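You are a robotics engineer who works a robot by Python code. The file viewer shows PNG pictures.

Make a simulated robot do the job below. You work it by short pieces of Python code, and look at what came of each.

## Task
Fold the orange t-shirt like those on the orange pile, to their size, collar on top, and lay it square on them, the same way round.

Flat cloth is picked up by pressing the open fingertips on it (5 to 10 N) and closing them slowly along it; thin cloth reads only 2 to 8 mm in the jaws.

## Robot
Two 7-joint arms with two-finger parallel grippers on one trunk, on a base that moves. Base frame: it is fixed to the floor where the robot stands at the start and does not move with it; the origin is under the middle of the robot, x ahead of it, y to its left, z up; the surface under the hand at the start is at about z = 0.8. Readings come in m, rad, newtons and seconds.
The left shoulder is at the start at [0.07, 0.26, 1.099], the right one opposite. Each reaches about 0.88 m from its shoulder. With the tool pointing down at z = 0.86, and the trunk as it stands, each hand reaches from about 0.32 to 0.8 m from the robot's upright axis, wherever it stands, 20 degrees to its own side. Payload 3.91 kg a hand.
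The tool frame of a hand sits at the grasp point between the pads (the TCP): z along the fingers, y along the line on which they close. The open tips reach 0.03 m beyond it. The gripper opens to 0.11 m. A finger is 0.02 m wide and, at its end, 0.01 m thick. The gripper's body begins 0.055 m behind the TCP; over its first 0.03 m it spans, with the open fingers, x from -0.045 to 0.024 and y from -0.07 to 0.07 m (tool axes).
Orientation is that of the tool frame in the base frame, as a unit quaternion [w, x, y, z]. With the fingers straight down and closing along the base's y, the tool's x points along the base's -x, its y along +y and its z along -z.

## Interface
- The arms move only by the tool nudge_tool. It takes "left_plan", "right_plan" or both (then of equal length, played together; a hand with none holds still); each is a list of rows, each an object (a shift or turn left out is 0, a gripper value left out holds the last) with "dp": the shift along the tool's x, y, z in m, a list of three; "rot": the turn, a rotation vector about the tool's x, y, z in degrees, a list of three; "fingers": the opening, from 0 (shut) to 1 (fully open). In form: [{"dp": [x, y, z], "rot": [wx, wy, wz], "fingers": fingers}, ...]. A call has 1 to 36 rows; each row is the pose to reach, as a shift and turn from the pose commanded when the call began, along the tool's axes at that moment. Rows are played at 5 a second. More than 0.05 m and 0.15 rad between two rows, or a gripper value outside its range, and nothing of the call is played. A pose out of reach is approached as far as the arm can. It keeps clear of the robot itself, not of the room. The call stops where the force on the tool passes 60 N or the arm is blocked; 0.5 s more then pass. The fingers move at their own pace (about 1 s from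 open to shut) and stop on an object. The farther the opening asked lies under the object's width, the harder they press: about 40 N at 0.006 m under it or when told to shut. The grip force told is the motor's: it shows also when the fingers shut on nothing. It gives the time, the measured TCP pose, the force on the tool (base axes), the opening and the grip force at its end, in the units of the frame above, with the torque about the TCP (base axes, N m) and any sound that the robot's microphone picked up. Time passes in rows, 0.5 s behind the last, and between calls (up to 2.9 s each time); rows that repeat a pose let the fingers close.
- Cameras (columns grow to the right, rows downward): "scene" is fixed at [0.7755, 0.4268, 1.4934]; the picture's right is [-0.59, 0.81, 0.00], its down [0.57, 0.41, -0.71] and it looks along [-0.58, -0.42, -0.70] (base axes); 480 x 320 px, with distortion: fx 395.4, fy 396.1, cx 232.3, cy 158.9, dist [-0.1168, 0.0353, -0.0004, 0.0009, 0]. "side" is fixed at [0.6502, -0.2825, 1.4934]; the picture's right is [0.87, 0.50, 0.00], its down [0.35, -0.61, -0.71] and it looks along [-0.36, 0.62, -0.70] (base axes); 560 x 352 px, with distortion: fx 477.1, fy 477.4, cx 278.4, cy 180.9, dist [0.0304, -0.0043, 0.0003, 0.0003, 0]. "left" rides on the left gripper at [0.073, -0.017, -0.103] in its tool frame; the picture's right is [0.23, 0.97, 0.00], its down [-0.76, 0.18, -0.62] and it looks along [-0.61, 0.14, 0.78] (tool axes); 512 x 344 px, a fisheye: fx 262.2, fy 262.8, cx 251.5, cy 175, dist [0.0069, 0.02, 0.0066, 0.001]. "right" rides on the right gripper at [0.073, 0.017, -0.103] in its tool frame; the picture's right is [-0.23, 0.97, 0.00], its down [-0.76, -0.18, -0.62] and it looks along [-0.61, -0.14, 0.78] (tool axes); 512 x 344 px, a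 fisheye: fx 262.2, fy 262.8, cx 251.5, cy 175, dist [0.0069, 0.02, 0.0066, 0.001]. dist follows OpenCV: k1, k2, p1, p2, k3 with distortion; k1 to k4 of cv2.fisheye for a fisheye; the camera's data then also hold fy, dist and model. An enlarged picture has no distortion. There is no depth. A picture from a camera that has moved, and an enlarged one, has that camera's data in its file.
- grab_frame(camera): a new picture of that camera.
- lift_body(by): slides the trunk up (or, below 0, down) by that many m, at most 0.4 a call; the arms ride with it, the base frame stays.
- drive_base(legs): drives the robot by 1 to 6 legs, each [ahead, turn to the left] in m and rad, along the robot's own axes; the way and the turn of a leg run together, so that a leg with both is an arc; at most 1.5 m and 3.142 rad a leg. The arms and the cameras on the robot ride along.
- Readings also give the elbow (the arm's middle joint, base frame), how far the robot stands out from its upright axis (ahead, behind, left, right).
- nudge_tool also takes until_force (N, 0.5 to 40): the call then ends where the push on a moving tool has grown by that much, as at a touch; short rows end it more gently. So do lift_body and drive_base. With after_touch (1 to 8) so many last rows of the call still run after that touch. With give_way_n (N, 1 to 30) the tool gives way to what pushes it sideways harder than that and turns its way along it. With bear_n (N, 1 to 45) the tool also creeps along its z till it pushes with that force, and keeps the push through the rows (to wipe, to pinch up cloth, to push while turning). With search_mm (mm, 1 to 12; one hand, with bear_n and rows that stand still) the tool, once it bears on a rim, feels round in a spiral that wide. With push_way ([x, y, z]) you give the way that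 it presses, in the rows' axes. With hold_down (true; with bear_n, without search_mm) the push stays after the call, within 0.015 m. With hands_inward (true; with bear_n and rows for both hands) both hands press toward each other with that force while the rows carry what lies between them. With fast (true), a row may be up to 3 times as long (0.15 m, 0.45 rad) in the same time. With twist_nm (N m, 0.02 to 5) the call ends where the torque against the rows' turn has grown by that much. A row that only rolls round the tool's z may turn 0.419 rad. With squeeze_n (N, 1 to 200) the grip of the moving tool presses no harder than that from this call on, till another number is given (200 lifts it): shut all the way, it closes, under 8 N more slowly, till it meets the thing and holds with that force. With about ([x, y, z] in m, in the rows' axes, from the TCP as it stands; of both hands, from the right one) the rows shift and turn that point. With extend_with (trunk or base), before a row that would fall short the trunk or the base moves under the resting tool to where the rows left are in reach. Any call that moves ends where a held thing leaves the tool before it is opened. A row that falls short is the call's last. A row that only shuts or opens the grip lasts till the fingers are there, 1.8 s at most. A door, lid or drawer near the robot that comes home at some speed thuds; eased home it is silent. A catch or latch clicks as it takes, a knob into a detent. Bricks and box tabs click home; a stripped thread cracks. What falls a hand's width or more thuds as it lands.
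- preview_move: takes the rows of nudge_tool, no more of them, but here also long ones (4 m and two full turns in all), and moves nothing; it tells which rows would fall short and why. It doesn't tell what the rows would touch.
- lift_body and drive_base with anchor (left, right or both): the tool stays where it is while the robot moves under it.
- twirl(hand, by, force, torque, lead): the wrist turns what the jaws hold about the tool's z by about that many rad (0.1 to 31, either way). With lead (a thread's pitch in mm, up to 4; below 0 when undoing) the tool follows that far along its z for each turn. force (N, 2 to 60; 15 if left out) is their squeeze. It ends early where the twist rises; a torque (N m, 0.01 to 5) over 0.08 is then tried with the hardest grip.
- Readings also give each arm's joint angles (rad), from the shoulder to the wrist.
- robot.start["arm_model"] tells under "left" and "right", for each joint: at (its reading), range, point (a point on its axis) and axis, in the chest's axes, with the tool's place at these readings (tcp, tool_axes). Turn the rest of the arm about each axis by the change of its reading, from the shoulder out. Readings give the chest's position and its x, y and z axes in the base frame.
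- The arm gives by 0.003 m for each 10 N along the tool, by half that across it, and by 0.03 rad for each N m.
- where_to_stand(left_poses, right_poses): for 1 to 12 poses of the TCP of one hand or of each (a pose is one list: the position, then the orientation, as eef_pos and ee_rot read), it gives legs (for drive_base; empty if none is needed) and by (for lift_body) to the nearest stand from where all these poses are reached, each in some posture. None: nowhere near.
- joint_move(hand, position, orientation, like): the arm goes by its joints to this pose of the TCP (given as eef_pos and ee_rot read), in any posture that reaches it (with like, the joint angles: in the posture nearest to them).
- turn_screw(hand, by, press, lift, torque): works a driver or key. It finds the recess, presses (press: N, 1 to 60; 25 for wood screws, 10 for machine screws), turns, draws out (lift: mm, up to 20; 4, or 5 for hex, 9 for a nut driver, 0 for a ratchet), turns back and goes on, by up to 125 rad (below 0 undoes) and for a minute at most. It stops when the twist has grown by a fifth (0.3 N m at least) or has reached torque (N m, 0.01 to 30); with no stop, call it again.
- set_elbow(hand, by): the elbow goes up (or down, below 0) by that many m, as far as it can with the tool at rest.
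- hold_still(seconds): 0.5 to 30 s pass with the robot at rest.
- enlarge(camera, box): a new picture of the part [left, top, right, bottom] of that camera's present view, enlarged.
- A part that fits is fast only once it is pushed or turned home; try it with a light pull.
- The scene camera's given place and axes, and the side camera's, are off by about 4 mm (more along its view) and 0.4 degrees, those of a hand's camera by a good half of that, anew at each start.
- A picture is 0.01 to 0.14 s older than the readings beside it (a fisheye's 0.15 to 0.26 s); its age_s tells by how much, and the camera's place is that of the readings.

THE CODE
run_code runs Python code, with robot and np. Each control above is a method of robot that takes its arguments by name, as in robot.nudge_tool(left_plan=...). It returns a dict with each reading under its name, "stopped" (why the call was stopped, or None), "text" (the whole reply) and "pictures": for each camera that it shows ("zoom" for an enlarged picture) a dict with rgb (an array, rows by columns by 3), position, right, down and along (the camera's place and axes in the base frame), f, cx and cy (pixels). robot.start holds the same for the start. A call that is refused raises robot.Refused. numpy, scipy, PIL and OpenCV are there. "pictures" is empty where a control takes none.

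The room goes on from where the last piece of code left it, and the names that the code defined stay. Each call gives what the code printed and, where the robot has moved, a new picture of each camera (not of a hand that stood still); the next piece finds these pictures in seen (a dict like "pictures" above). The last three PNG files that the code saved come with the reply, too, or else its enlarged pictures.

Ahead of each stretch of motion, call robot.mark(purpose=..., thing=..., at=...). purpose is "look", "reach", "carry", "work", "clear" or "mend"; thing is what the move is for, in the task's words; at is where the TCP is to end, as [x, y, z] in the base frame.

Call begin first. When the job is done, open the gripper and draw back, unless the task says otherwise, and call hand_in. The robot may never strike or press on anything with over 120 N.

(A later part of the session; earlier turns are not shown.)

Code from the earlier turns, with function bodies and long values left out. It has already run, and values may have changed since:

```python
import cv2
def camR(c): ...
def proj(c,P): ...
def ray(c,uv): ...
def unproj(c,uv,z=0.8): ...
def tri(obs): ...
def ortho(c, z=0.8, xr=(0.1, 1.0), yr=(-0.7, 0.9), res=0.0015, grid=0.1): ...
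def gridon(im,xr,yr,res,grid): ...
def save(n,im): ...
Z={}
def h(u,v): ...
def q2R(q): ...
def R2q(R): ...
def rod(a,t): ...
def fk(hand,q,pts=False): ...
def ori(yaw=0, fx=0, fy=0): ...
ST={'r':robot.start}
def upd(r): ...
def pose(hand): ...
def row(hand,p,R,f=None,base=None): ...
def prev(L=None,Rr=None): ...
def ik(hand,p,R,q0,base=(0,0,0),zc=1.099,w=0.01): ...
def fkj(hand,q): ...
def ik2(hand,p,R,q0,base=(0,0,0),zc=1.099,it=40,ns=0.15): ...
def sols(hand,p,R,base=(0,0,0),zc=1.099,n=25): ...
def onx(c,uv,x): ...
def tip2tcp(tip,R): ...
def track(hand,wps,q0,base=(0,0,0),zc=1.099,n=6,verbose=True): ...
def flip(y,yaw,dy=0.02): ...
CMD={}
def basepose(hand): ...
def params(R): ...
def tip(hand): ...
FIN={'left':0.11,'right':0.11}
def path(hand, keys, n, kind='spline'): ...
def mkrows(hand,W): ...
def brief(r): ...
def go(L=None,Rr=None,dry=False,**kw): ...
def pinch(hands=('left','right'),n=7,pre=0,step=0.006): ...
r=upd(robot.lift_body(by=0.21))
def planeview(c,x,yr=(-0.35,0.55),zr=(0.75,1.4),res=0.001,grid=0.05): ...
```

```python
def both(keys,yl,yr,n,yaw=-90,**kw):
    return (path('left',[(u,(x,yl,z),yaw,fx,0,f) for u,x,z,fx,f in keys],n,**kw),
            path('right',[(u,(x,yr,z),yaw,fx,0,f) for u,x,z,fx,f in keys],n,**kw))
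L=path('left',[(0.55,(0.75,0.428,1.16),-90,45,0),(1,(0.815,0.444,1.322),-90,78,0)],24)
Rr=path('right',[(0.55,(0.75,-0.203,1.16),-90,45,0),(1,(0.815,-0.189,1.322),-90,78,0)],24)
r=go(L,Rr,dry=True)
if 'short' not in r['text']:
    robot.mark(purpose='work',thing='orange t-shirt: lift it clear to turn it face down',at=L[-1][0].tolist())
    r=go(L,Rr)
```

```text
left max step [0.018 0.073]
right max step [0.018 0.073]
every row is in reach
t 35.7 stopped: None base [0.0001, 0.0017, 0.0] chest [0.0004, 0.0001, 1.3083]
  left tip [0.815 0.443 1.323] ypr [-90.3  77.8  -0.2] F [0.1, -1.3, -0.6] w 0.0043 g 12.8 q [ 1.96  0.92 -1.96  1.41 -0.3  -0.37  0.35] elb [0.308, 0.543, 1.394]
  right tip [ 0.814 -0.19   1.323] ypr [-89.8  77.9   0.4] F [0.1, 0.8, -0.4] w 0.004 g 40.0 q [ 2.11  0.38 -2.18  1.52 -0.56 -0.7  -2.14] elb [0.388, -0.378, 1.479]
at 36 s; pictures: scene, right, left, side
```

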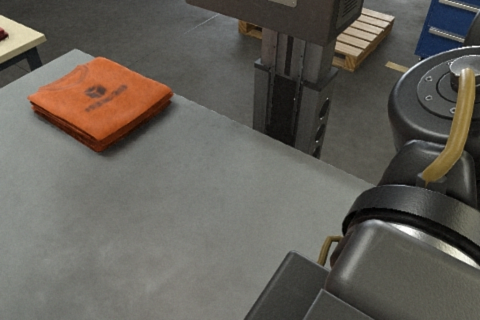

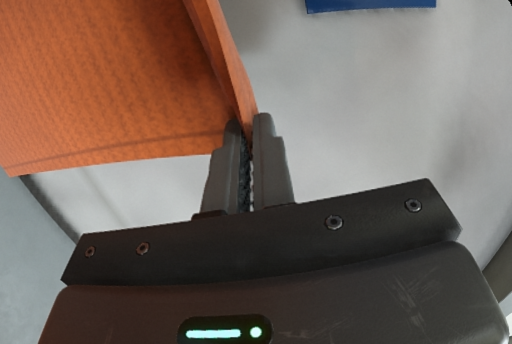

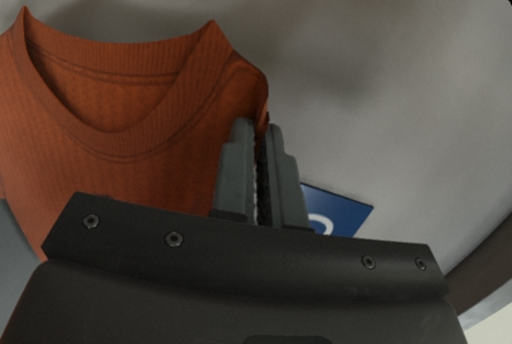

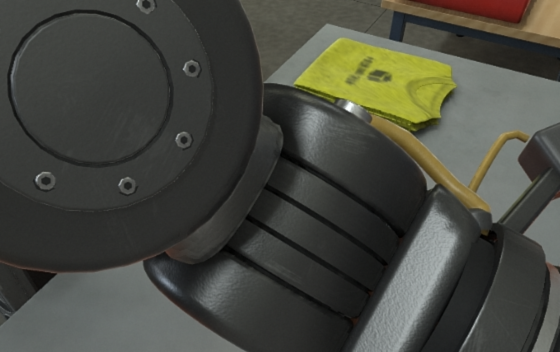

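```python
for x in (0.80,0.815,0.83): print(onx(seen['right'],(7,177),x), onx(seen['left'],(25,7),x))
keys=[(0.3,0.668,1.18,58,None),(0.65,0.49,0.995,32,None),(0.9,0.355,0.862,14,None),(1,0.305,0.822,10,None)]
L,Rr=both(keys,0.444,-0.189,34)
r=go(L,Rr,dry=True)
track('right',[pose('right')]+[(w[0],w[1]) for w in Rr[3::5]],ST['r']['right_joint angles'],zc=1.308);
```

```text
[ 0.8   -0.194  0.998] [0.8   0.5   1.158]
[ 0.815 -0.204  0.949] [0.815 0.498 1.135]
[ 0.83  -0.214  0.9  ] [0.83  0.496 1.113]
left max step [0.026 0.05 ]
right max step [0.026 0.05 ]
every row is in reach
    r [ 0.785 -0.19   1.329] err 0.000 marg 0.43 j3 [ 2.09  0.4  -2.13  1.52 -0.57 -0.71 -2.18] elb [ 0.39 -0.38  1.47]
    r [ 0.76  -0.189  1.306] err 0.000 marg 0.46 j3 [ 2.08  0.42 -2.1   1.62 -0.67 -0.74 -2.1 ] elb [ 0.39 -0.39  1.47]
    r [ 0.681 -0.189  1.232] err 0.000 marg 0.48 j3 [ 2.07  0.45 -2.08  1.89 -0.95 -0.75 -1.8 ] elb [ 0.39 -0.4   1.46]
    r [ 0.597 -0.189  1.15 ] err 0.000 marg 0.38 j5 [ 2.06  0.4  -2.17  2.12 -1.08 -0.71 -1.48] elb [ 0.39 -0.38  1.46]
    r [ 0.512 -0.189  1.061] err 0.000 marg 0.23 j4 [ 1.95  0.33 -2.24  2.29 -1.13 -0.69 -1.25] elb [ 0.42 -0.36  1.43]
    r [ 0.423 -0.189  0.965] err 0.000 marg 0.17 j4 [ 1.73  0.29 -2.27  2.35 -1.15 -0.71 -1.15] elb [ 0.44 -0.35  1.35]
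    r [ 0.336 -0.189  0.881] err 0.000 marg 0.19 j4 [ 1.45  0.28 -2.29  2.32 -1.16 -0.78 -1.14] elb [ 0.44 -0.34  1.24]
    r [ 0.3   -0.189  0.852] err 0.000 marg 0.21 j4 [ 1.34  0.27 -2.3   2.31 -1.18 -0.84 -1.12] elb [ 0.43 -0.34  1.2 ]
at 36 s; pictures: scene, side
```

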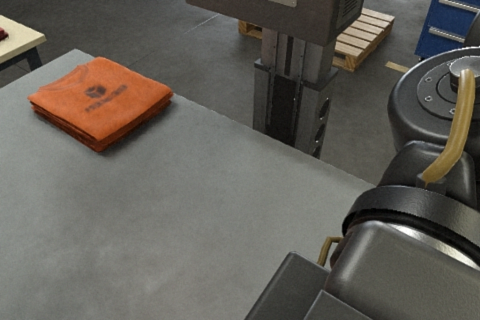

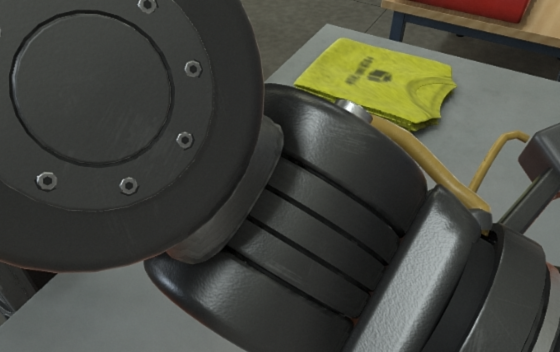

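```python
keys=[(0.12,0.755,1.28,70,None),(0.4,0.635,1.16,52,None),(0.75,0.485,1.005,30,None),(1,0.385,0.90,17,None)]
L,Rr=both(keys,0.444,-0.189,30)
robot.mark(purpose='work',thing='orange t-shirt: lay it face down with the first side folded in',at=[0.30,0.444,0.85])
r=go(L,Rr)
def views(names=('scene','side'),z=0.803,xr=(0.1,0.9),yr=(-0.35,0.6),res=0.0012,S=None):
    S=S or seen
    for i,n in enumerate(names): save('v%d.png'%i,ortho(S[n],z=z,xr=xr,yr=yr,res=res,grid=0.05))
views(S=r['pictures'])
```

```text
t 42.7 stopped: None base [0.0001, 0.0017, 0.0] chest [0.0002, 0.0002, 1.3083]
  left tip [0.385 0.444 0.901] ypr [-89.9  17.   -0.2] F [0.0, -1.1, -0.4] w 0.0043 g 12.7 q [ 1.56  1.35 -2.12  2.21 -0.86 -0.52  0.69] elb [0.18, 0.623, 1.291]
  right tip [ 0.385 -0.19   0.901] ypr [-90.3  17.3  -0.1] F [-0.2, 1.2, -0.5] w 0.004 g 39.8 q [ 1.62  0.27 -2.28  2.37 -1.16 -0.72 -1.1 ] elb [0.441, -0.339, 1.305]
at 43 s; pictures: scene, right, left, side, v0.png, v1.png
```

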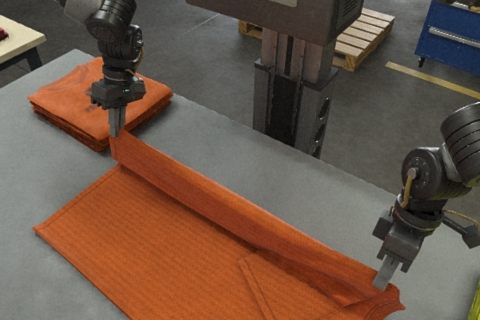

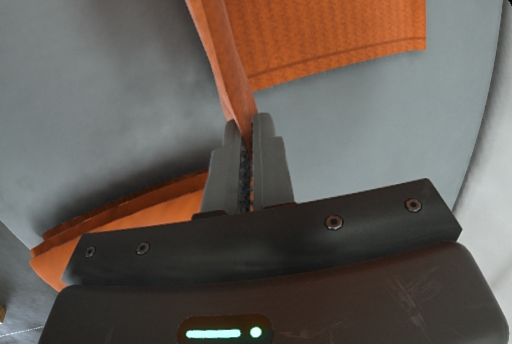

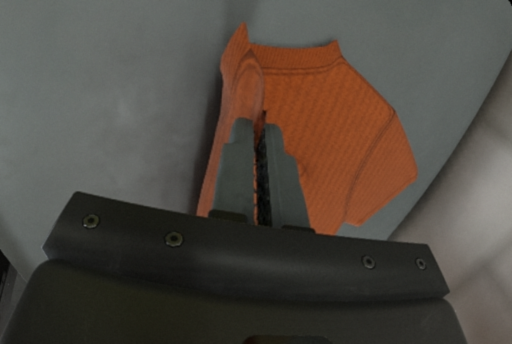

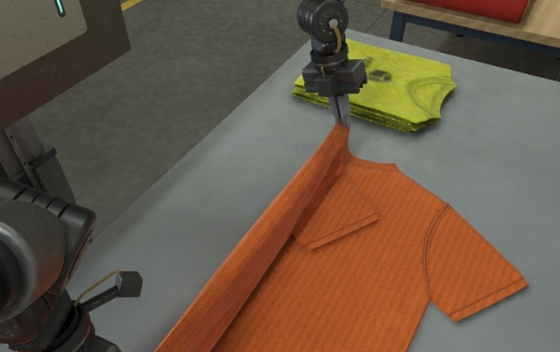

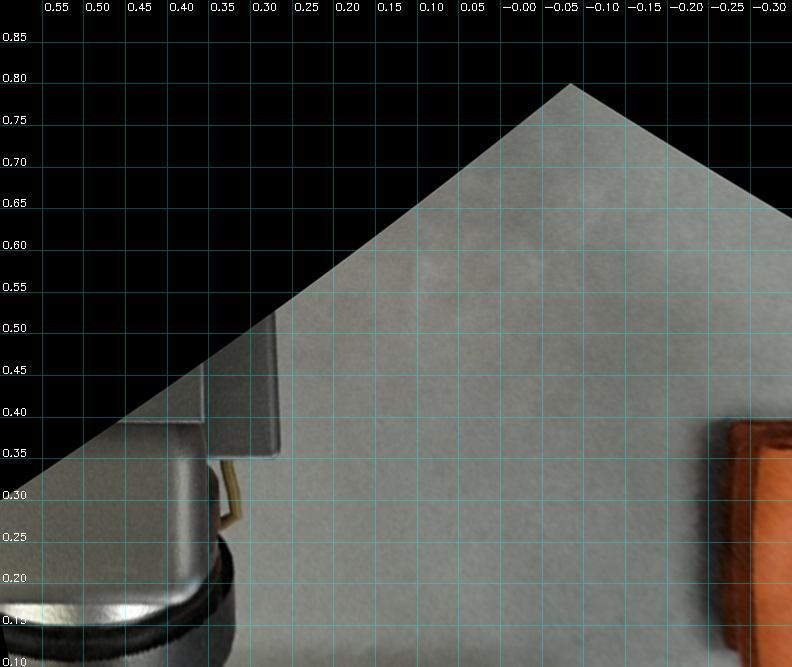

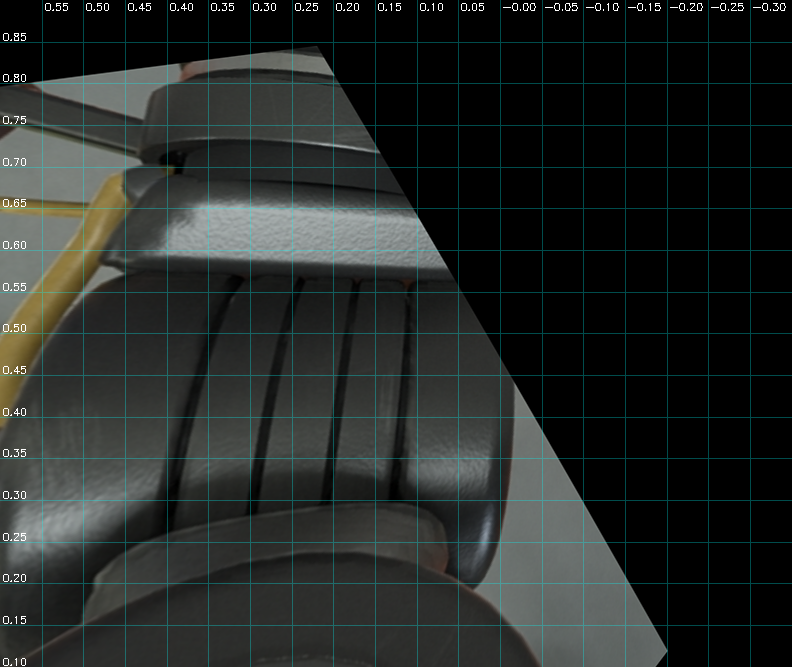

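```python
views()
```

```text
at 43 s; pictures: v0.png, v1.png
```

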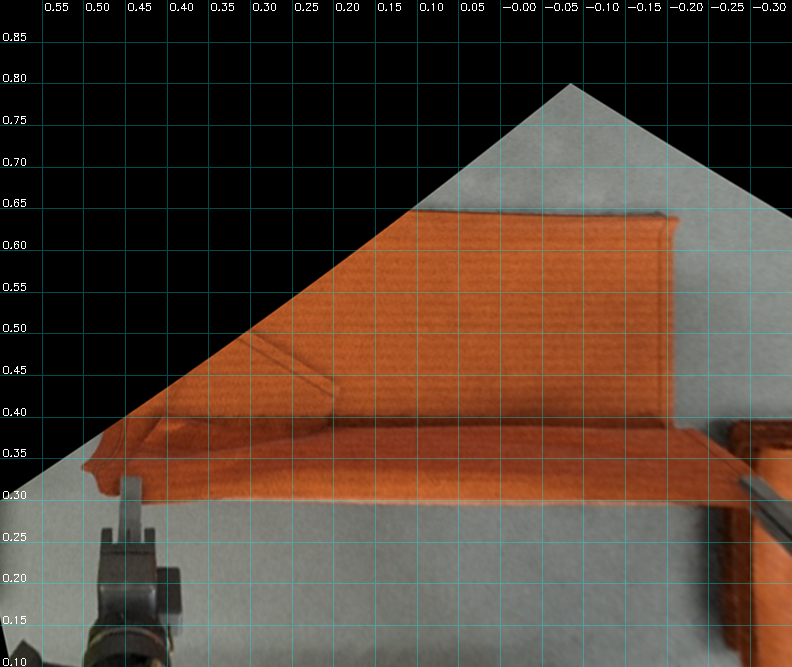

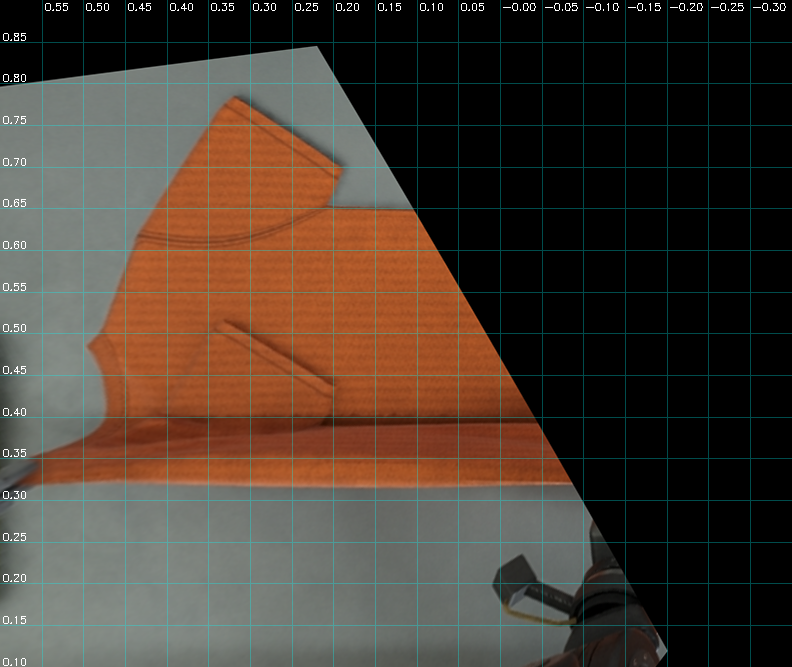

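```python
L=path('left',[(0.55,(0.325,0.444,0.852),-90,22,0),(1,(0.286,0.443,0.815),-90,26,0)],10)
Rr=path('right',[(0.55,(0.32,-0.189,0.852),-90,22,0),(1,(0.275,-0.188,0.815),-90,26,0)],10)
r=go(L,Rr,dry=True)
if 'short' not in r['text']:
    robot.mark(purpose='work',thing='orange t-shirt: lay the first fold down',at=L[-1][0].tolist())
    r=go(L,Rr)
```

```text
left max step [0.018 0.019]
right max step [0.019 0.019]
right hand would fall short: row 6, 7, 8, 9, 10 (row 6: joint 3, 5 at its end (1 is at the shoulder); short by 0.013 m and 0.017 rad; another posture of the arm reaches the last pose; with extend_with the robot looks for a place from which the rows are in reach)
at 43 s; pictures: scene, side
```

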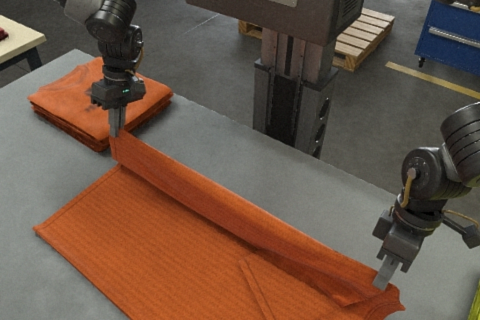

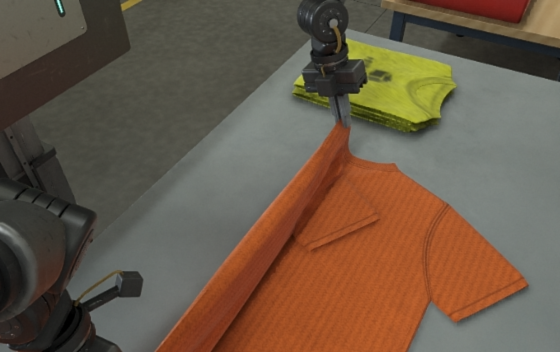

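```python
for fx,fy in ((20,0),(15,0),(12,0),(8,0),(20,8),(20,-8),(15,8),(15,-8)):
    Rr=path('right',[(0.55,(0.32,-0.189,0.852),-90,(17+fx)/2,fy/2),(1,(0.275,-0.188,0.815),-90,fx,fy)],10)
    rows,_=mkrows('right',Rr); print(fx,fy,robot.preview_move(right_plan=rows)['text'][:150])
```

```text
20 0 right hand would fall short: row 8, 9, 10 (row 8: joint 3, 5 at its end (1 is at the shoulder); short by 0.013 m and 0.017 rad; another posture of the
15 0 every row is in reach
12 0 every row is in reach
8 0 every row is in reach
20 8 every row is in reach
20 -8 right hand would fall short: row 8, 9, 10 (row 8: joint 3, 5 at its end (1 is at the shoulder); short by 0.017 m and 0.017 rad; another posture of the
15 8 every row is in reach
15 -8 every row is in reach
at 43 s; pictures: scene, side
```

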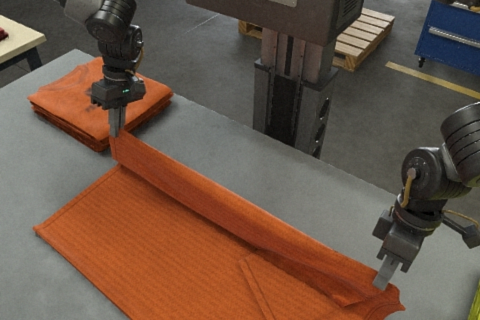

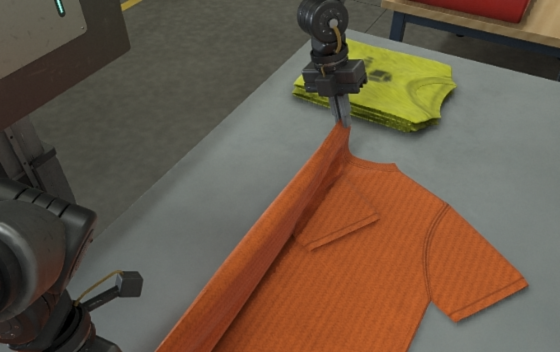

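```python
L=path('left',[(0.55,(0.325,0.444,0.852),-90,22,0),(1,(0.286,0.443,0.815),-90,26,0)],10)
Rr=path('right',[(0.55,(0.32,-0.189,0.852),-90,16,1),(1,(0.276,-0.188,0.815),-90,15,3)],10)
robot.mark(purpose='work',thing='orange t-shirt: lay the first fold down',at=L[-1][0].tolist())
r=go(L,Rr)
```

```text
t 45.6 stopped: None base [0.0001, 0.0017, 0.0] chest [0.0002, -0.0003, 1.3082]
  left tip [0.286 0.443 0.817] ypr [-89.8  26.    0. ] F [0.9, -0.3, -0.2] w 0.0043 g 12.8 q [ 0.93  1.44 -2.22  2.22  0.24 -0.76 -0.08] elb [0.118, 0.632, 1.249]
  right tip [ 0.276 -0.188  0.816] ypr [-89.7  15.    3. ] F [0.0, 0.4, 0.2] w 0.004 g 39.6 q [ 1.3   0.07 -2.51  2.38 -1.25 -1.09 -0.76] elb [0.428, -0.27, 1.181]
at 46 s; pictures: scene, right, left, side
```

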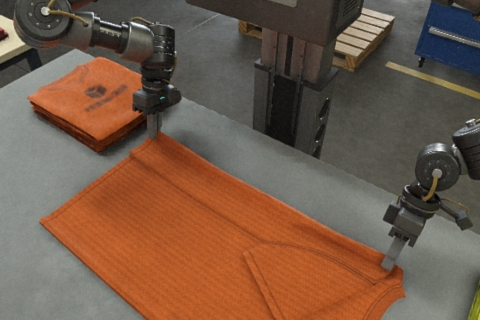

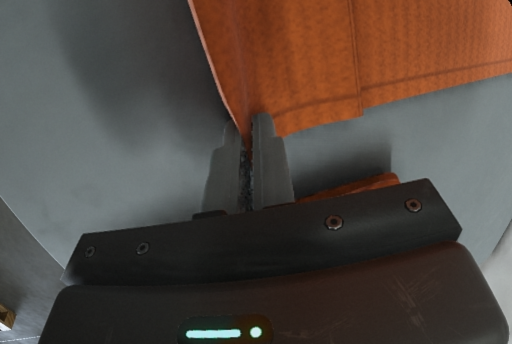

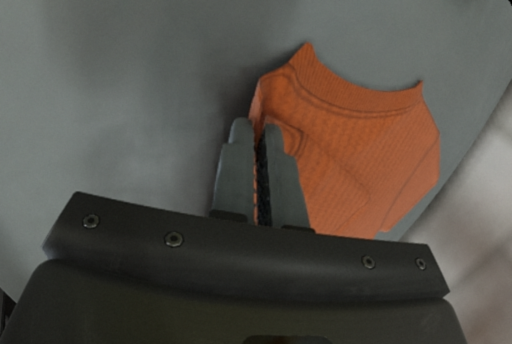

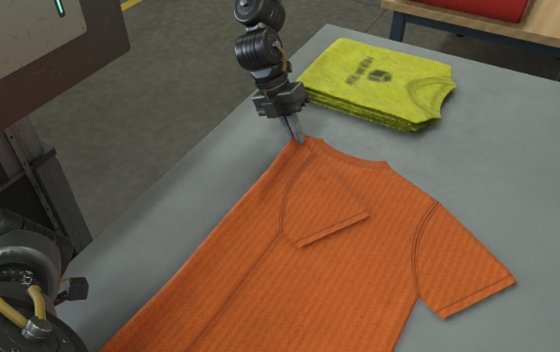

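```python
views(res=0.001,xr=(0.18,0.82),yr=(-0.28,0.56))
```

```text
at 46 s; pictures: v0.png, v1.png
```

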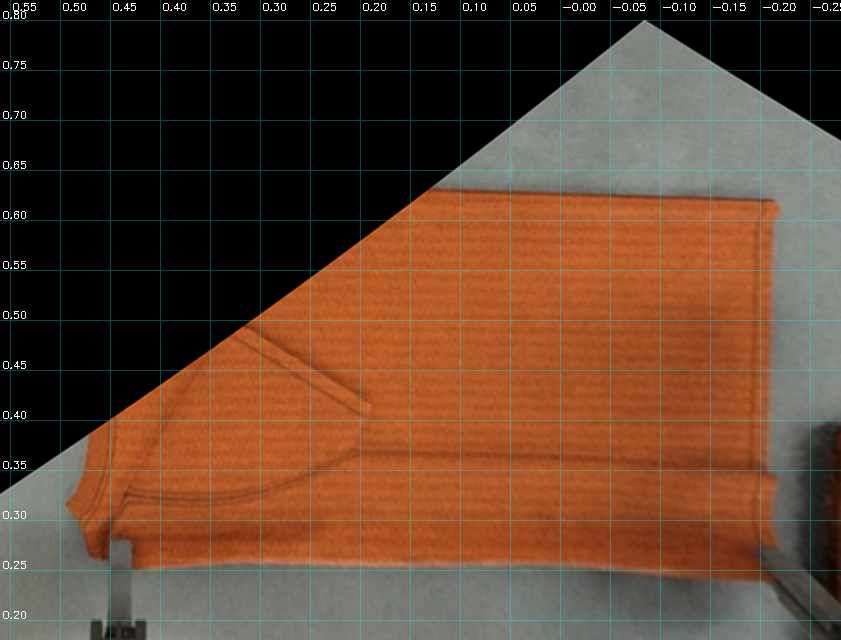

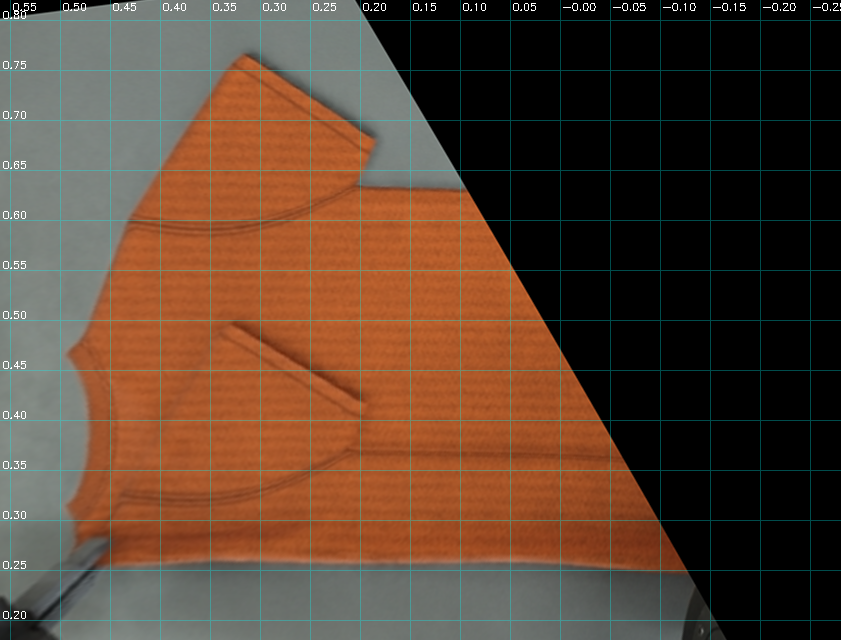

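```python
def W_(keys): return [(tip2tcp(k[0],ori(*k[1:4])),ori(*k[1:4])) for k in keys]
qL=ST['r']['left_joint angles'];qR=ST['r']['right_joint angles']
for hd in (-12,-18):
  for zc in (1.12,1.2):
    print('== heading',hd,'trunk',zc)
    b=(0,0,hd)
    track('left',W_([((0.55,0.33,0.9),-90,0,0),((0.75,0.312,0.80),-90,0,0),((0.53,0.315,0.98),-90,20,0),((0.33,0.32,0.82),-90,30,0)]),[1.6,.9,-2.2,1.7,-1.1,0,.7],b,zc)
    track('right',W_([((0.5,-0.2,0.9),-90,0,0),((0.608,-0.195,0.80),-90,0,0),((0.52,-0.195,0.87),-90,20,0),((0.44,-0.195,0.82),-90,30,0)]),[1.6,.27,-2.28,2.0,-1.16,-.3,-1.4],b,zc)
```

```text
== heading -12 trunk 1.12
    l [0.55 0.33 0.93] err 0.000 marg 0.16 j5 [ 2.22  0.97 -2.29  1.9  -1.3   0.28  1.05] elb [0.38 0.49 1.25]
    l [0.75  0.312 0.83 ] err 0.000 marg 0.17 j3 [ 1.65  0.39 -2.4   0.52 -1.17  0.72  0.46] elb [0.5  0.29 1.13]
    l [0.52  0.315 1.008] err 0.000 marg 0.14 j5 [ 2.53  1.06 -2.29  2.28 -1.33  0.08  1.33] elb [0.32 0.52 1.28]
    l [0.315 0.32  0.846] err 0.140 marg 0.06 j4 [-0.08  1.89 -0.98  2.46  0.   -0.48  0.36] elb [0.22 0.59 1.21]
    r [ 0.5  -0.2   0.93] err 0.000 marg 0.38 j5 [ 2.04  0.15 -2.09  1.68 -1.08  0.42 -1.84] elb [ 0.34 -0.37  1.28]
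    r [ 0.608 -0.195  0.83 ] err 0.000 marg 0.31 j2 [ 1.74 -0.09 -2.21  0.97 -1.1   0.5  -2.23] elb [ 0.39 -0.29  1.17]
    r [ 0.51  -0.195  0.898] err 0.000 marg 0.44 j5 [ 1.98  0.2  -2.07  1.92 -1.02 -0.11 -1.67] elb [ 0.35 -0.39  1.25]
    r [ 0.425 -0.195  0.846] err 0.000 marg 0.21 j4 [ 1.91  0.12 -2.19  2.3  -1.08 -0.6  -1.25] elb [ 0.37 -0.36  1.23]
== heading -12 trunk 1.2
    l [0.55 0.33 0.93] err 0.000 marg 0.24 j5 [ 1.97  1.   -2.21  1.87 -1.23  0.12  1.03] elb [0.4  0.49 1.27]
    l [0.75  0.312 0.83 ] err 0.000 marg 0.07 j3 [ 1.48  0.34 -2.49  0.39 -0.98  0.8   0.56] elb [0.5  0.27 1.14]
    l [0.52  0.315 1.008] err 0.000 marg 0.20 j5 [ 2.26  1.11 -2.24  2.31 -1.27 -0.15  1.33] elb [0.35 0.53 1.31]
    l [0.315 0.32  0.846] err 0.084 marg 0.06 j4 [ 0.43  1.52 -1.7   2.45  0.34 -0.9  -0.08] elb [0.22 0.6  1.15]
    r [ 0.5  -0.2   0.93] err 0.000 marg 0.41 j5 [ 1.87  0.14 -2.11  1.65 -1.06  0.26 -1.86] elb [ 0.37 -0.37  1.3 ]
    r [ 0.608 -0.195  0.83 ] err 0.000 marg 0.28 j2 [ 1.56 -0.13 -2.2   0.8  -1.09  0.41 -2.32] elb [ 0.39 -0.28  1.18]
    r [ 0.51  -0.195  0.898] err 0.000 marg 0.44 j5 [ 1.77  0.2  -2.06  1.85 -1.03 -0.28 -1.74] elb [ 0.37 -0.39  1.26]
    r [ 0.425 -0.195  0.846] err 0.000 marg 0.34 j4 [ 1.66  0.15 -2.2   2.17 -1.1  -0.78 -1.38] elb [ 0.38 -0.38  1.21]
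== heading -18 trunk 1.12
    l [0.55 0.33 0.93] err 0.000 marg 0.05 j5 [ 2.32  1.15 -2.32  1.98 -1.41  0.24  1.05] elb [0.39 0.5  1.22]
    l [0.75  0.312 0.83 ] err 0.000 marg 0.27 j5 [ 1.73  0.65 -2.27  0.81 -1.19  0.5   0.53] elb [0.51 0.33 1.15]
    l [0.52  0.315 1.008] err 0.000 marg 0.02 j5 [ 2.74  1.21 -2.41  2.37 -1.44  0.1   1.34] elb [0.33 0.53 1.25]
    l [0.315 0.32  0.846] err 0.238 marg 0.15 j4 [ 0.85  1.99 -1.95  2.37  0.02 -0.23  0.12] elb [0.16 0.6  1.2 ]
    r [ 0.5  -0.2   0.93] err 0.000 marg 0.38 j5 [ 2.02  0.01 -2.07  1.54 -1.09  0.47 -1.93] elb [ 0.32 -0.35  1.27]
    r [ 0.608 -0.195  0.83 ] err 0.000 marg 0.09 j2 [ 1.69 -0.31 -2.32  0.67 -1.11  0.67 -2.35] elb [ 0.36 -0.25  1.14]
    r [ 0.51  -0.195  0.898] err 0.000 marg 0.44 j5 [ 1.94  0.09 -2.02  1.79 -1.02 -0.07 -1.76] elb [ 0.32 -0.39  1.25]
    r [ 0.425 -0.195  0.846] err 0.000 marg 0.31 j4 [ 1.89  0.06 -2.13  2.2  -1.04 -0.55 -1.39] elb [ 0.33 -0.38  1.22]
== heading -18 trunk 1.2
    l [0.55 0.33 0.93] err 0.000 marg 0.16 j5 [ 2.02  1.19 -2.22  1.95 -1.31  0.07  1.04] elb [0.4  0.5  1.26]
    l [0.75  0.312 0.83 ] err 0.000 marg 0.36 j3 [ 1.53  0.61 -2.21  0.67 -1.1   0.48  0.5 ] elb [0.52 0.31 1.17]
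    l [0.52  0.315 1.008] err 0.000 marg 0.05 j5 [ 2.36  1.3  -2.25  2.39 -1.42 -0.14  1.35] elb [0.35 0.54 1.27]
    l [0.315 0.32  0.846] err 0.110 marg 0.12 j4 [-0.07  1.54 -1.56  2.39  0.84 -0.66 -0.32] elb [0.26 0.59 1.16]
    r [ 0.5  -0.2   0.93] err 0.000 marg 0.40 j5 [ 1.85 -0.   -2.09  1.51 -1.07  0.31 -1.94] elb [ 0.34 -0.36  1.29]
    r [ 0.608 -0.195  0.83 ] err 0.000 marg 0.02 j2 [ 1.5  -0.38 -2.46  0.47 -1.02  0.71 -2.37] elb [ 0.36 -0.22  1.15]
    r [ 0.51  -0.195  0.898] err 0.000 marg 0.44 j5 [ 1.74  0.09 -2.02  1.73 -1.03 -0.23 -1.84] elb [ 0.34 -0.39  1.25]
    r [ 0.425 -0.195  0.846] err 0.000 marg 0.42 j3 [ 1.64  0.08 -2.15  2.08 -1.05 -0.72 -1.53] elb [ 0.35 -0.39  1.21]
at 46 s; pictures: none, as the robot has not moved
```

```python
for hd in (-10,-14):
  for zc in (1.2,1.25):
   for fx,fy in ((0,0),(15,0),(15,-20),(15,20)):
    b=(0,0,hd)
    _,a=track('left',W_([((0.55,0.33,0.9),-90,0,0),((0.75,0.312,0.80),-90,0,0),((0.53,0.315,0.98),-90,fx/2,fy/2),((0.33,0.32,0.82),-90,fx,fy)]),[1.6,.9,-2.2,1.7,-1.1,0,.7],b,zc,verbose=False)
    _,c=track('right',W_([((0.5,-0.2,0.9),-90,0,0),((0.608,-0.195,0.80),-90,0,0)]),[1.6,.27,-2.28,2.0,-1.16,-.3,-1.4],b,zc,verbose=False)
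    print(hd,zc,fx,fy,np.round(a[1:],3).tolist(),np.round(c[1:],3).tolist())
```

```text
-10 1.2 0 0 [[0.005, 0.04], [0.0, 0.204], [0.011, 0.01]] [[0.0, 0.347]]
-10 1.2 15 0 [[0.005, 0.04], [0.0, 0.22], [0.051, 0.01]] [[0.0, 0.347]]
-10 1.2 15 -20 [[0.005, 0.04], [0.0, 0.276], [0.001, 0.01]] [[0.0, 0.347]]
-10 1.2 15 20 [[0.005, 0.04], [0.0, 0.174], [0.084, 0.01]] [[0.0, 0.347]]
-10 1.25 0 0 [[0.018, 0.036], [0.0, 0.246], [0.0, 0.089]] [[0.0, 0.304]]
-10 1.25 15 0 [[0.018, 0.036], [0.0, 0.264], [0.011, 0.01]] [[0.0, 0.304]]
-10 1.25 15 -20 [[0.018, 0.036], [0.0, 0.339], [0.0, 0.129]] [[0.0, 0.304]]
-10 1.25 15 20 [[0.018, 0.036], [0.0, 0.201], [0.029, 0.01]] [[0.0, 0.304]]
-14 1.2 0 0 [[0.0, 0.225], [0.0, 0.143], [0.027, 0.01]] [[0.0, 0.197]]
-14 1.2 15 0 [[0.0, 0.225], [0.0, 0.151], [0.078, 0.01]] [[0.0, 0.197]]
-14 1.2 15 -20 [[0.0, 0.225], [0.0, 0.196], [0.006, 0.01]] [[0.0, 0.197]]
-14 1.2 15 20 [[0.0, 0.225], [0.0, 0.117], [0.082, 0.01]] [[0.0, 0.197]]
-14 1.25 0 0 [[0.0, 0.046], [0.0, 0.195], [0.0, 0.054]] [[0.0, 0.12]]
-14 1.25 15 0 [[0.0, 0.046], [0.0, 0.207], [0.024, 0.01]] [[0.0, 0.12]]
-14 1.25 15 -20 [[0.0, 0.046], [0.0, 0.275], [0.0, 0.117]] [[0.0, 0.12]]
-14 1.25 15 20 [[0.0, 0.046], [0.0, 0.151], [0.039, 0.01]] [[0.0, 0.12]]
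at 46 s; pictures: none, as the robot has not moved
```

```python
def hold(hand,n,f=None):
    p,R=basepose(hand); f=FIN[hand] if f is None else f
    return [(p,R,f)]*n
def opening(hand,f,keys,n,m=3,**kw):
    a=hold(hand,m,f); old=FIN[hand]; FIN[hand]=f
    b=path(hand,keys,n,**kw); FIN[hand]=old
    return a+b
L=opening('left',0.04,[(0.25,(0.277,0.443,0.862),-90,20,0),(0.55,(0.35,0.44,0.935),-90,10,0),(1,(0.52,0.44,0.975),-90,0,0)],16,m=2)
Rr=opening('right',0.04,[(0.25,(0.283,-0.187,0.862),-90,10,2),(0.55,(0.36,-0.16,0.935),-85,5,0),(1,(0.52,-0.09,0.975),-80,0,0)],16,m=2)
r=go(L,Rr,dry=True)
if 'short' not in r['text']:
    robot.mark(purpose='clear',thing='orange t-shirt: let go of the first fold',at=L[-1][0].tolist())
    r=go(L,Rr)
```

```text
left max step [0.031 0.046]
right max step [0.031 0.034]
every row is in reach
t 50.2 stopped: None base [0.0001, 0.0017, 0.0] chest [0.0002, 0.0003, 1.3047]
  left tip [0.519 0.44  0.976] ypr [-90.    0.2   0. ] F [0.1, -0.1, -0.1] w 0.0403 g 0.1 q [ 1.75  0.92 -2.01  1.62 -1.27  0.1   0.68] elb [0.318, 0.546, 1.338]
  right tip [ 0.519 -0.09   0.976] ypr [-79.8   0.   -0.3] F [-0.1, -0.1, 0.1] w 0.04 g 0.1 q [ 1.8   0.14 -2.09  1.67 -1.07  0.18 -1.81] elb [0.442, -0.288, 1.377]
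at 50 s; pictures: scene, right, left, side
```

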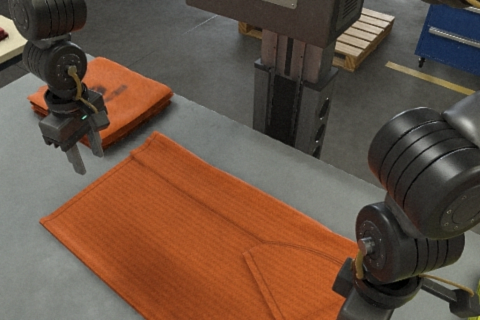

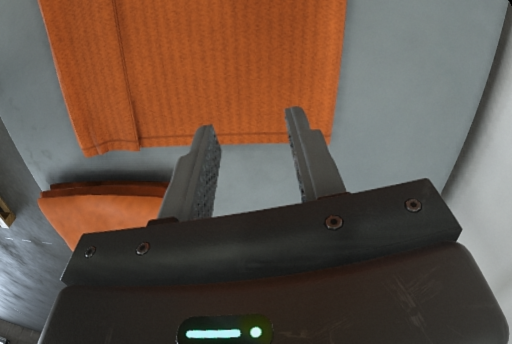

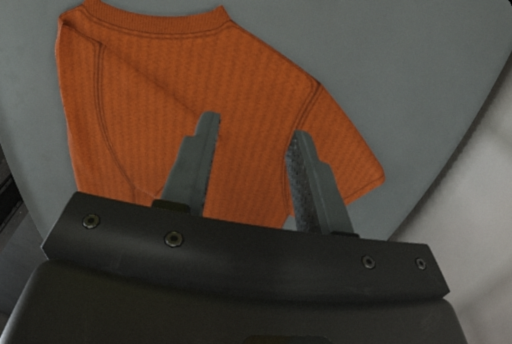

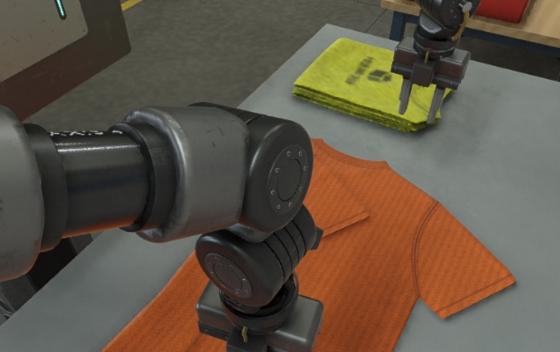

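```python
S1=dict(seen)
save('v0.png',ortho(S1['scene'],z=0.804,xr=(0.2,0.68),yr=(-0.28,0.3),res=0.0007,grid=0.05))
save('v1.png',ortho(S1['right'],z=0.804,xr=(0.2,0.68),yr=(-0.28,0.1),res=0.0007,grid=0.05))
save('v2.png',ortho(S1['left'],z=0.804,xr=(0.2,0.8),yr=(0.1,0.55),res=0.0008,grid=0.05))
robot.mark(purpose='reach',thing='orange t-shirt, far sleeve and hem corner',at=[0.75,0.312,0.83])
r=upd(robot.drive_base(legs=[[0,float(np.radians(-13))]])); CMD.clear(); brief(r)
if not r['stopped']:
    r=upd(robot.lift_body(by=-0.095)); brief(r)
```

```text
t 51.9 stopped: None base [-0.0046, -0.0016, -0.229] chest [0.0002, -0.0008, 1.3047]
  left tip [0.605 0.311 0.976] ypr [-102.9    0.2   -0. ] F [0.1, -0.3, 0.1] w 0.0403 g 0.0 q [ 1.75  0.92 -2.01  1.62 -1.27  0.09  0.68] elb [0.433, 0.46, 1.337]
  right tip [ 0.486 -0.206  0.976] ypr [-92.9  -0.    0. ] F [-0.3, -0.1, 0.0] w 0.04 g 0.0 q [ 1.8   0.15 -2.09  1.67 -1.07  0.18 -1.81] elb [0.366, -0.381, 1.377]
t 53.6 stopped: None base [-0.0046, -0.0016, -0.229] chest [-0.0003, -0.0, 1.2121]
  left tip [0.605 0.311 0.882] ypr [-102.9    0.2   -0. ] F [0.2, -0.1, -0.1] w 0.0403 g 0.1 q [ 1.74  0.92 -2.    1.62 -1.28  0.09  0.68] elb [0.433, 0.46, 1.243]
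  right tip [ 0.485 -0.205  0.882] ypr [-92.9  -0.    0. ] F [-0.3, 0.1, -0.1] w 0.04 g 0.1 q [ 1.8   0.15 -2.09  1.67 -1.07  0.18 -1.81] elb [0.366, -0.382, 1.282]
at 54 s; pictures: scene, right, left, side, v0.png, v1.png, v2.png
```

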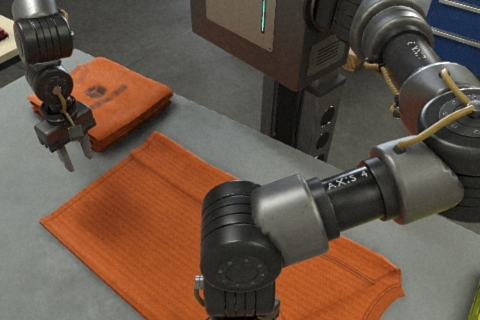

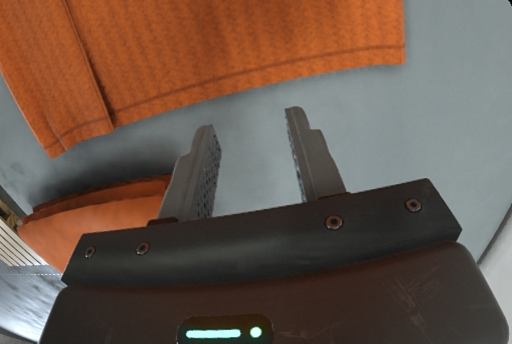

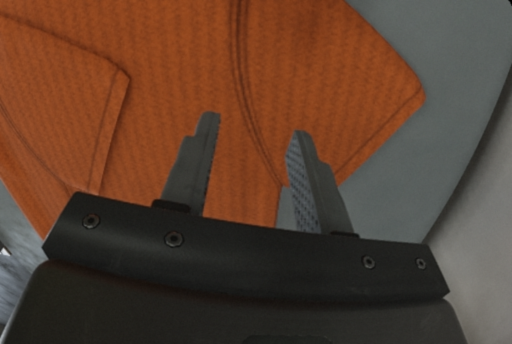

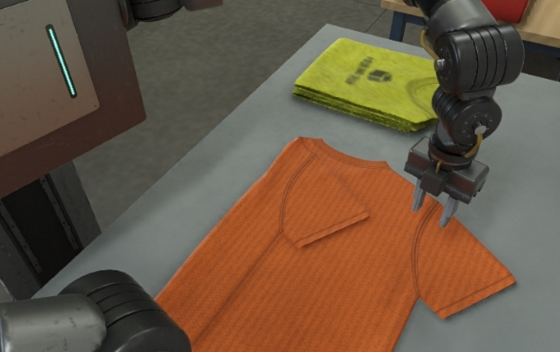

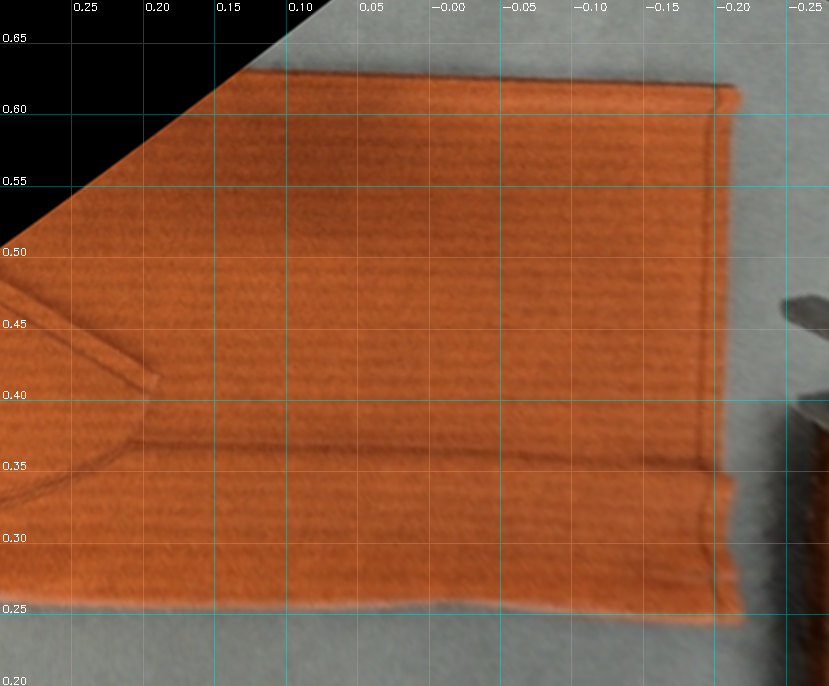

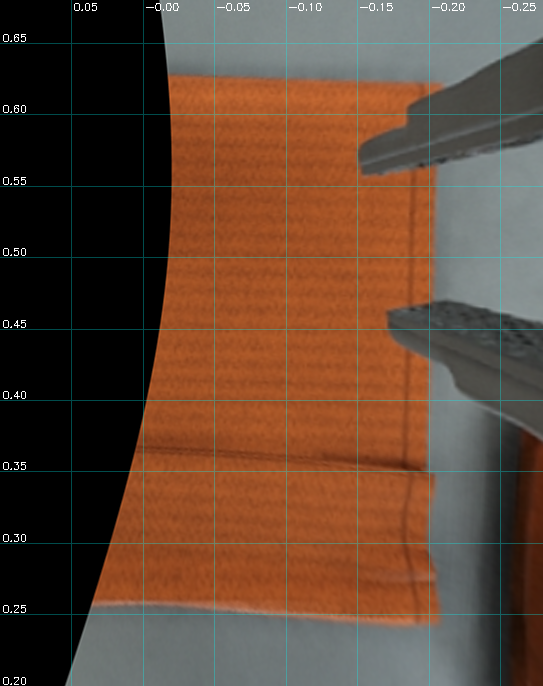

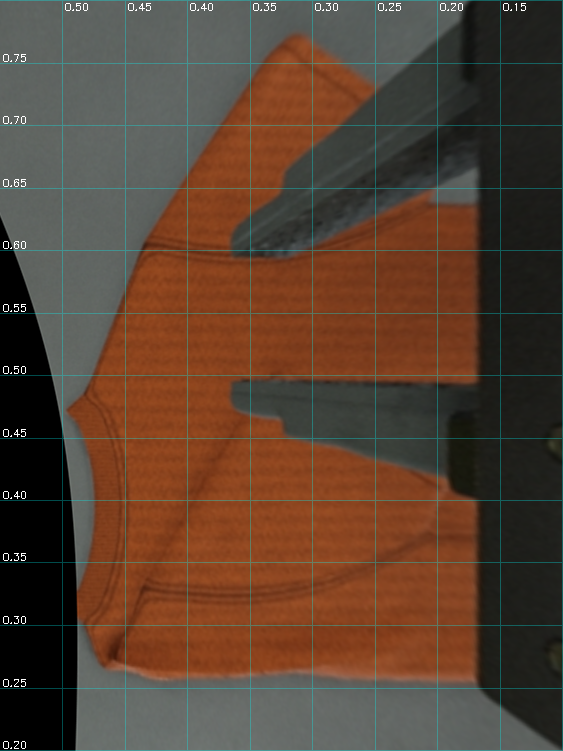

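```python
Z['a']=robot.enlarge(camera='scene',box=[20,195,100,250])['pictures']['zoom']
Z['b']=robot.enlarge(camera='right',box=[340,10,440,100])['pictures']['zoom']
Z['c']=robot.enlarge(camera='side',box=[420,235,540,330])['pictures']['zoom']
Z['d']=robot.enlarge(camera='left',box=[350,40,460,150])['pictures']['zoom']
def pad(im,H,W):
    o=np.zeros((H,W,3),np.uint8); o[:im.shape[0],:im.shape[1]]=im; return o
for k in 'abcd': print(k,Z[k]['rgb'].shape)
save('z1.png',np.hstack([pad(Z['a']['rgb'],520,560),pad(Z['b']['rgb'],520,560)]))
save('z2.png',np.hstack([pad(Z['c']['rgb'],520,560),pad(Z['d']['rgb'],520,560)]))
```

```text
a (320, 480, 3)
b (512, 512, 3)
c (350, 560, 3)
d (512, 512, 3)
at 54 s; pictures: z1.png, z2.png
```

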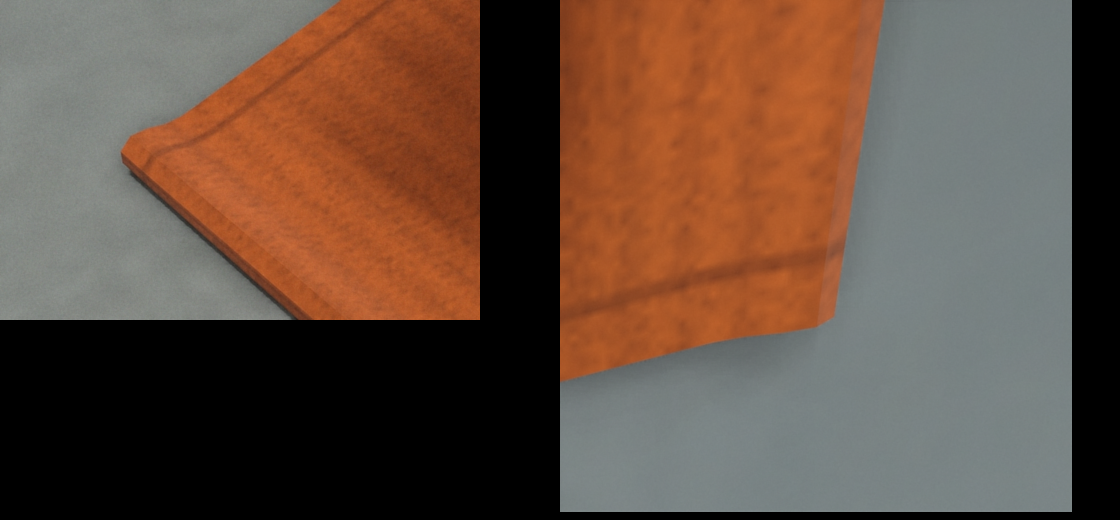

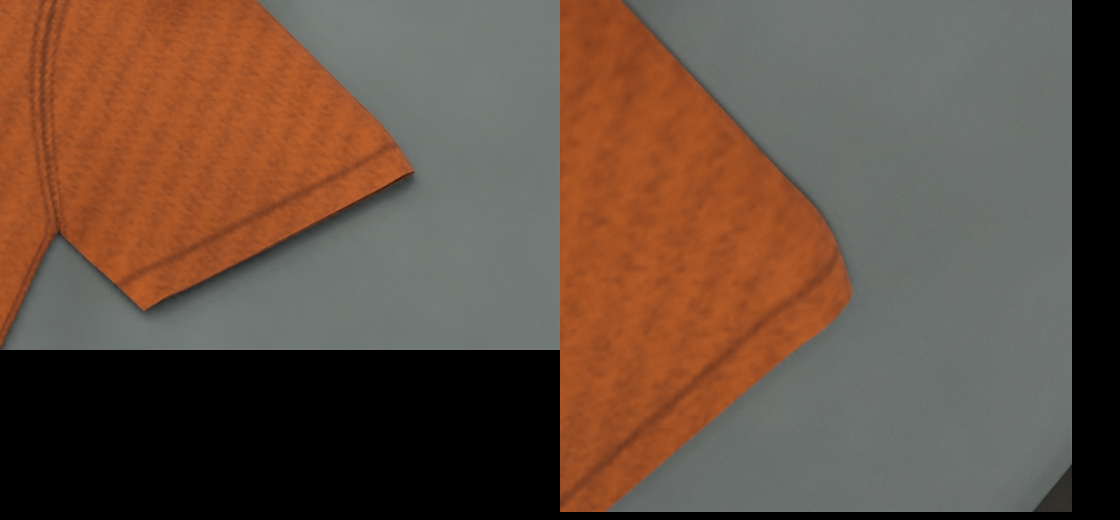

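```python
print(tri([(Z['a'],(122,153)),(Z['b'],(275,317))]), unproj(Z['b'],(275,317),0.807))
print(tri([(Z['c'],(413,172)),(Z['d'],(291,293))]), unproj(Z['d'],(291,293),0.803))
FIN['left']=FIN['right']=0.04
L=path('left',[(0.6,(0.715,0.312,0.852),-94,0,0,0.045),(1,(0.748,0.312,0.816),-90,0,0,0.045)],12)
Rr=path('right',[(0.6,(0.58,-0.192,0.852),-92,0,0,0.045),(1,(0.606,-0.186,0.818),-91,0,0,0.045)],12)
r=go(L,Rr,dry=True)
L2=[([0.748,0.312,0.83],ori(-90)),([0.53,0.315,1.0],ori(-90,8,-10)),([0.33,0.32,0.85],ori(-90,15,-20))]
print(prev(L2,[([0.606,-0.186,0.83],ori(-91)),([0.52,-0.186,0.9],ori(-91,20)),([0.44,-0.186,0.85],ori(-91,35))])['text'])
```

```text
(array([ 0.621, -0.208,  0.81 ]), [0.0006, 0.0006]) [ 0.623 -0.209  0.807]
(array([0.769, 0.315, 0.806]), [0.0024, 0.0024]) [0.774 0.314 0.803]
left max step [0.021 0.028]
right max step [0.019 0.005]
every row is in reach
every row is in reach
at 54 s; pictures: scene, side
```

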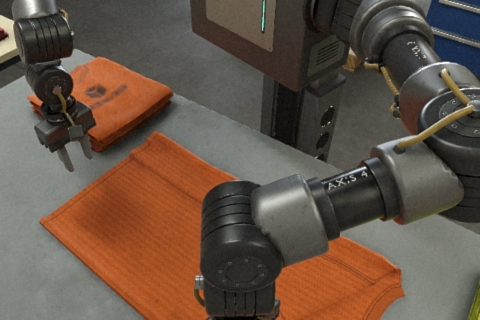

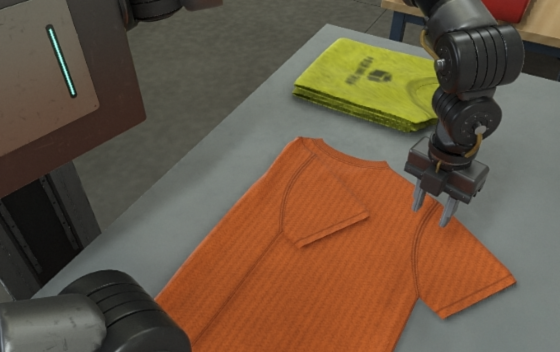

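```python
L=path('left',[(0.6,(0.718,0.312,0.852),-94,0,0,0.045),(1,(0.753,0.312,0.813),-90,0,0,0.045)],12)
Rr=path('right',[(0.6,(0.58,-0.192,0.852),-92,0,0,0.045),(1,(0.606,-0.188,0.814),-91,0,0,0.045)],12)
robot.mark(purpose='reach',thing='orange t-shirt, far sleeve tip and hem corner',at=[0.753,0.312,0.832])
r=go(L,Rr)
def press(hands=('left','right'),n=7,k=8):
    r=upd(robot.nudge_tool(**{h_+'_plan':[{'dp':[0,0,0]} for _ in range(k)] for h_ in hands},bear_n=n))
    for h_ in hands: CMD[h_]=(None,CMD[h_][1])
    brief(r); return r
if not r['stopped']: r=press()
```

```text
t 56.5 stopped: None base [-0.0046, -0.0016, -0.229] chest [0.0004, 0.0003, 1.2099]
  left tip [0.753 0.312 0.812] ypr [-90.3  -0.1  -0.2] F [0.6, -0.2, -0.3] w 0.0453 g 0.1 q [ 1.46  0.34 -2.48  0.34 -1.02  0.82  0.51] elb [0.5, 0.264, 1.147]
  right tip [ 0.607 -0.187  0.813] ypr [-91.   -0.1  -0.1] F [-0.5, 0.2, 0.2] w 0.045 g 0.1 q [ 1.56 -0.17 -2.22  0.76 -1.09  0.44 -2.3 ] elb [0.389, -0.265, 1.188]
t 58.2 stopped: None base [-0.0046, -0.0016, -0.229] chest [-0.0011, -0.0, 1.21]
  left tip [0.753 0.312 0.802] ypr [-90.3  -0.1  -0.1] F [1.8, -0.1, 7.4] w 0.0453 g 0.1 q [ 1.44  0.34 -2.52  0.32 -0.96  0.85  0.55] elb [0.499, 0.262, 1.138]
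  right tip [ 0.606 -0.188  0.803] ypr [-91.1  -0.2   0. ] F [1.0, 0.7, 7.0] w 0.045 g 0.1 q [ 1.54 -0.18 -2.24  0.73 -1.07  0.46 -2.31] elb [0.388, -0.26, 1.179]
at 58 s; pictures: scene, right, left, side
```

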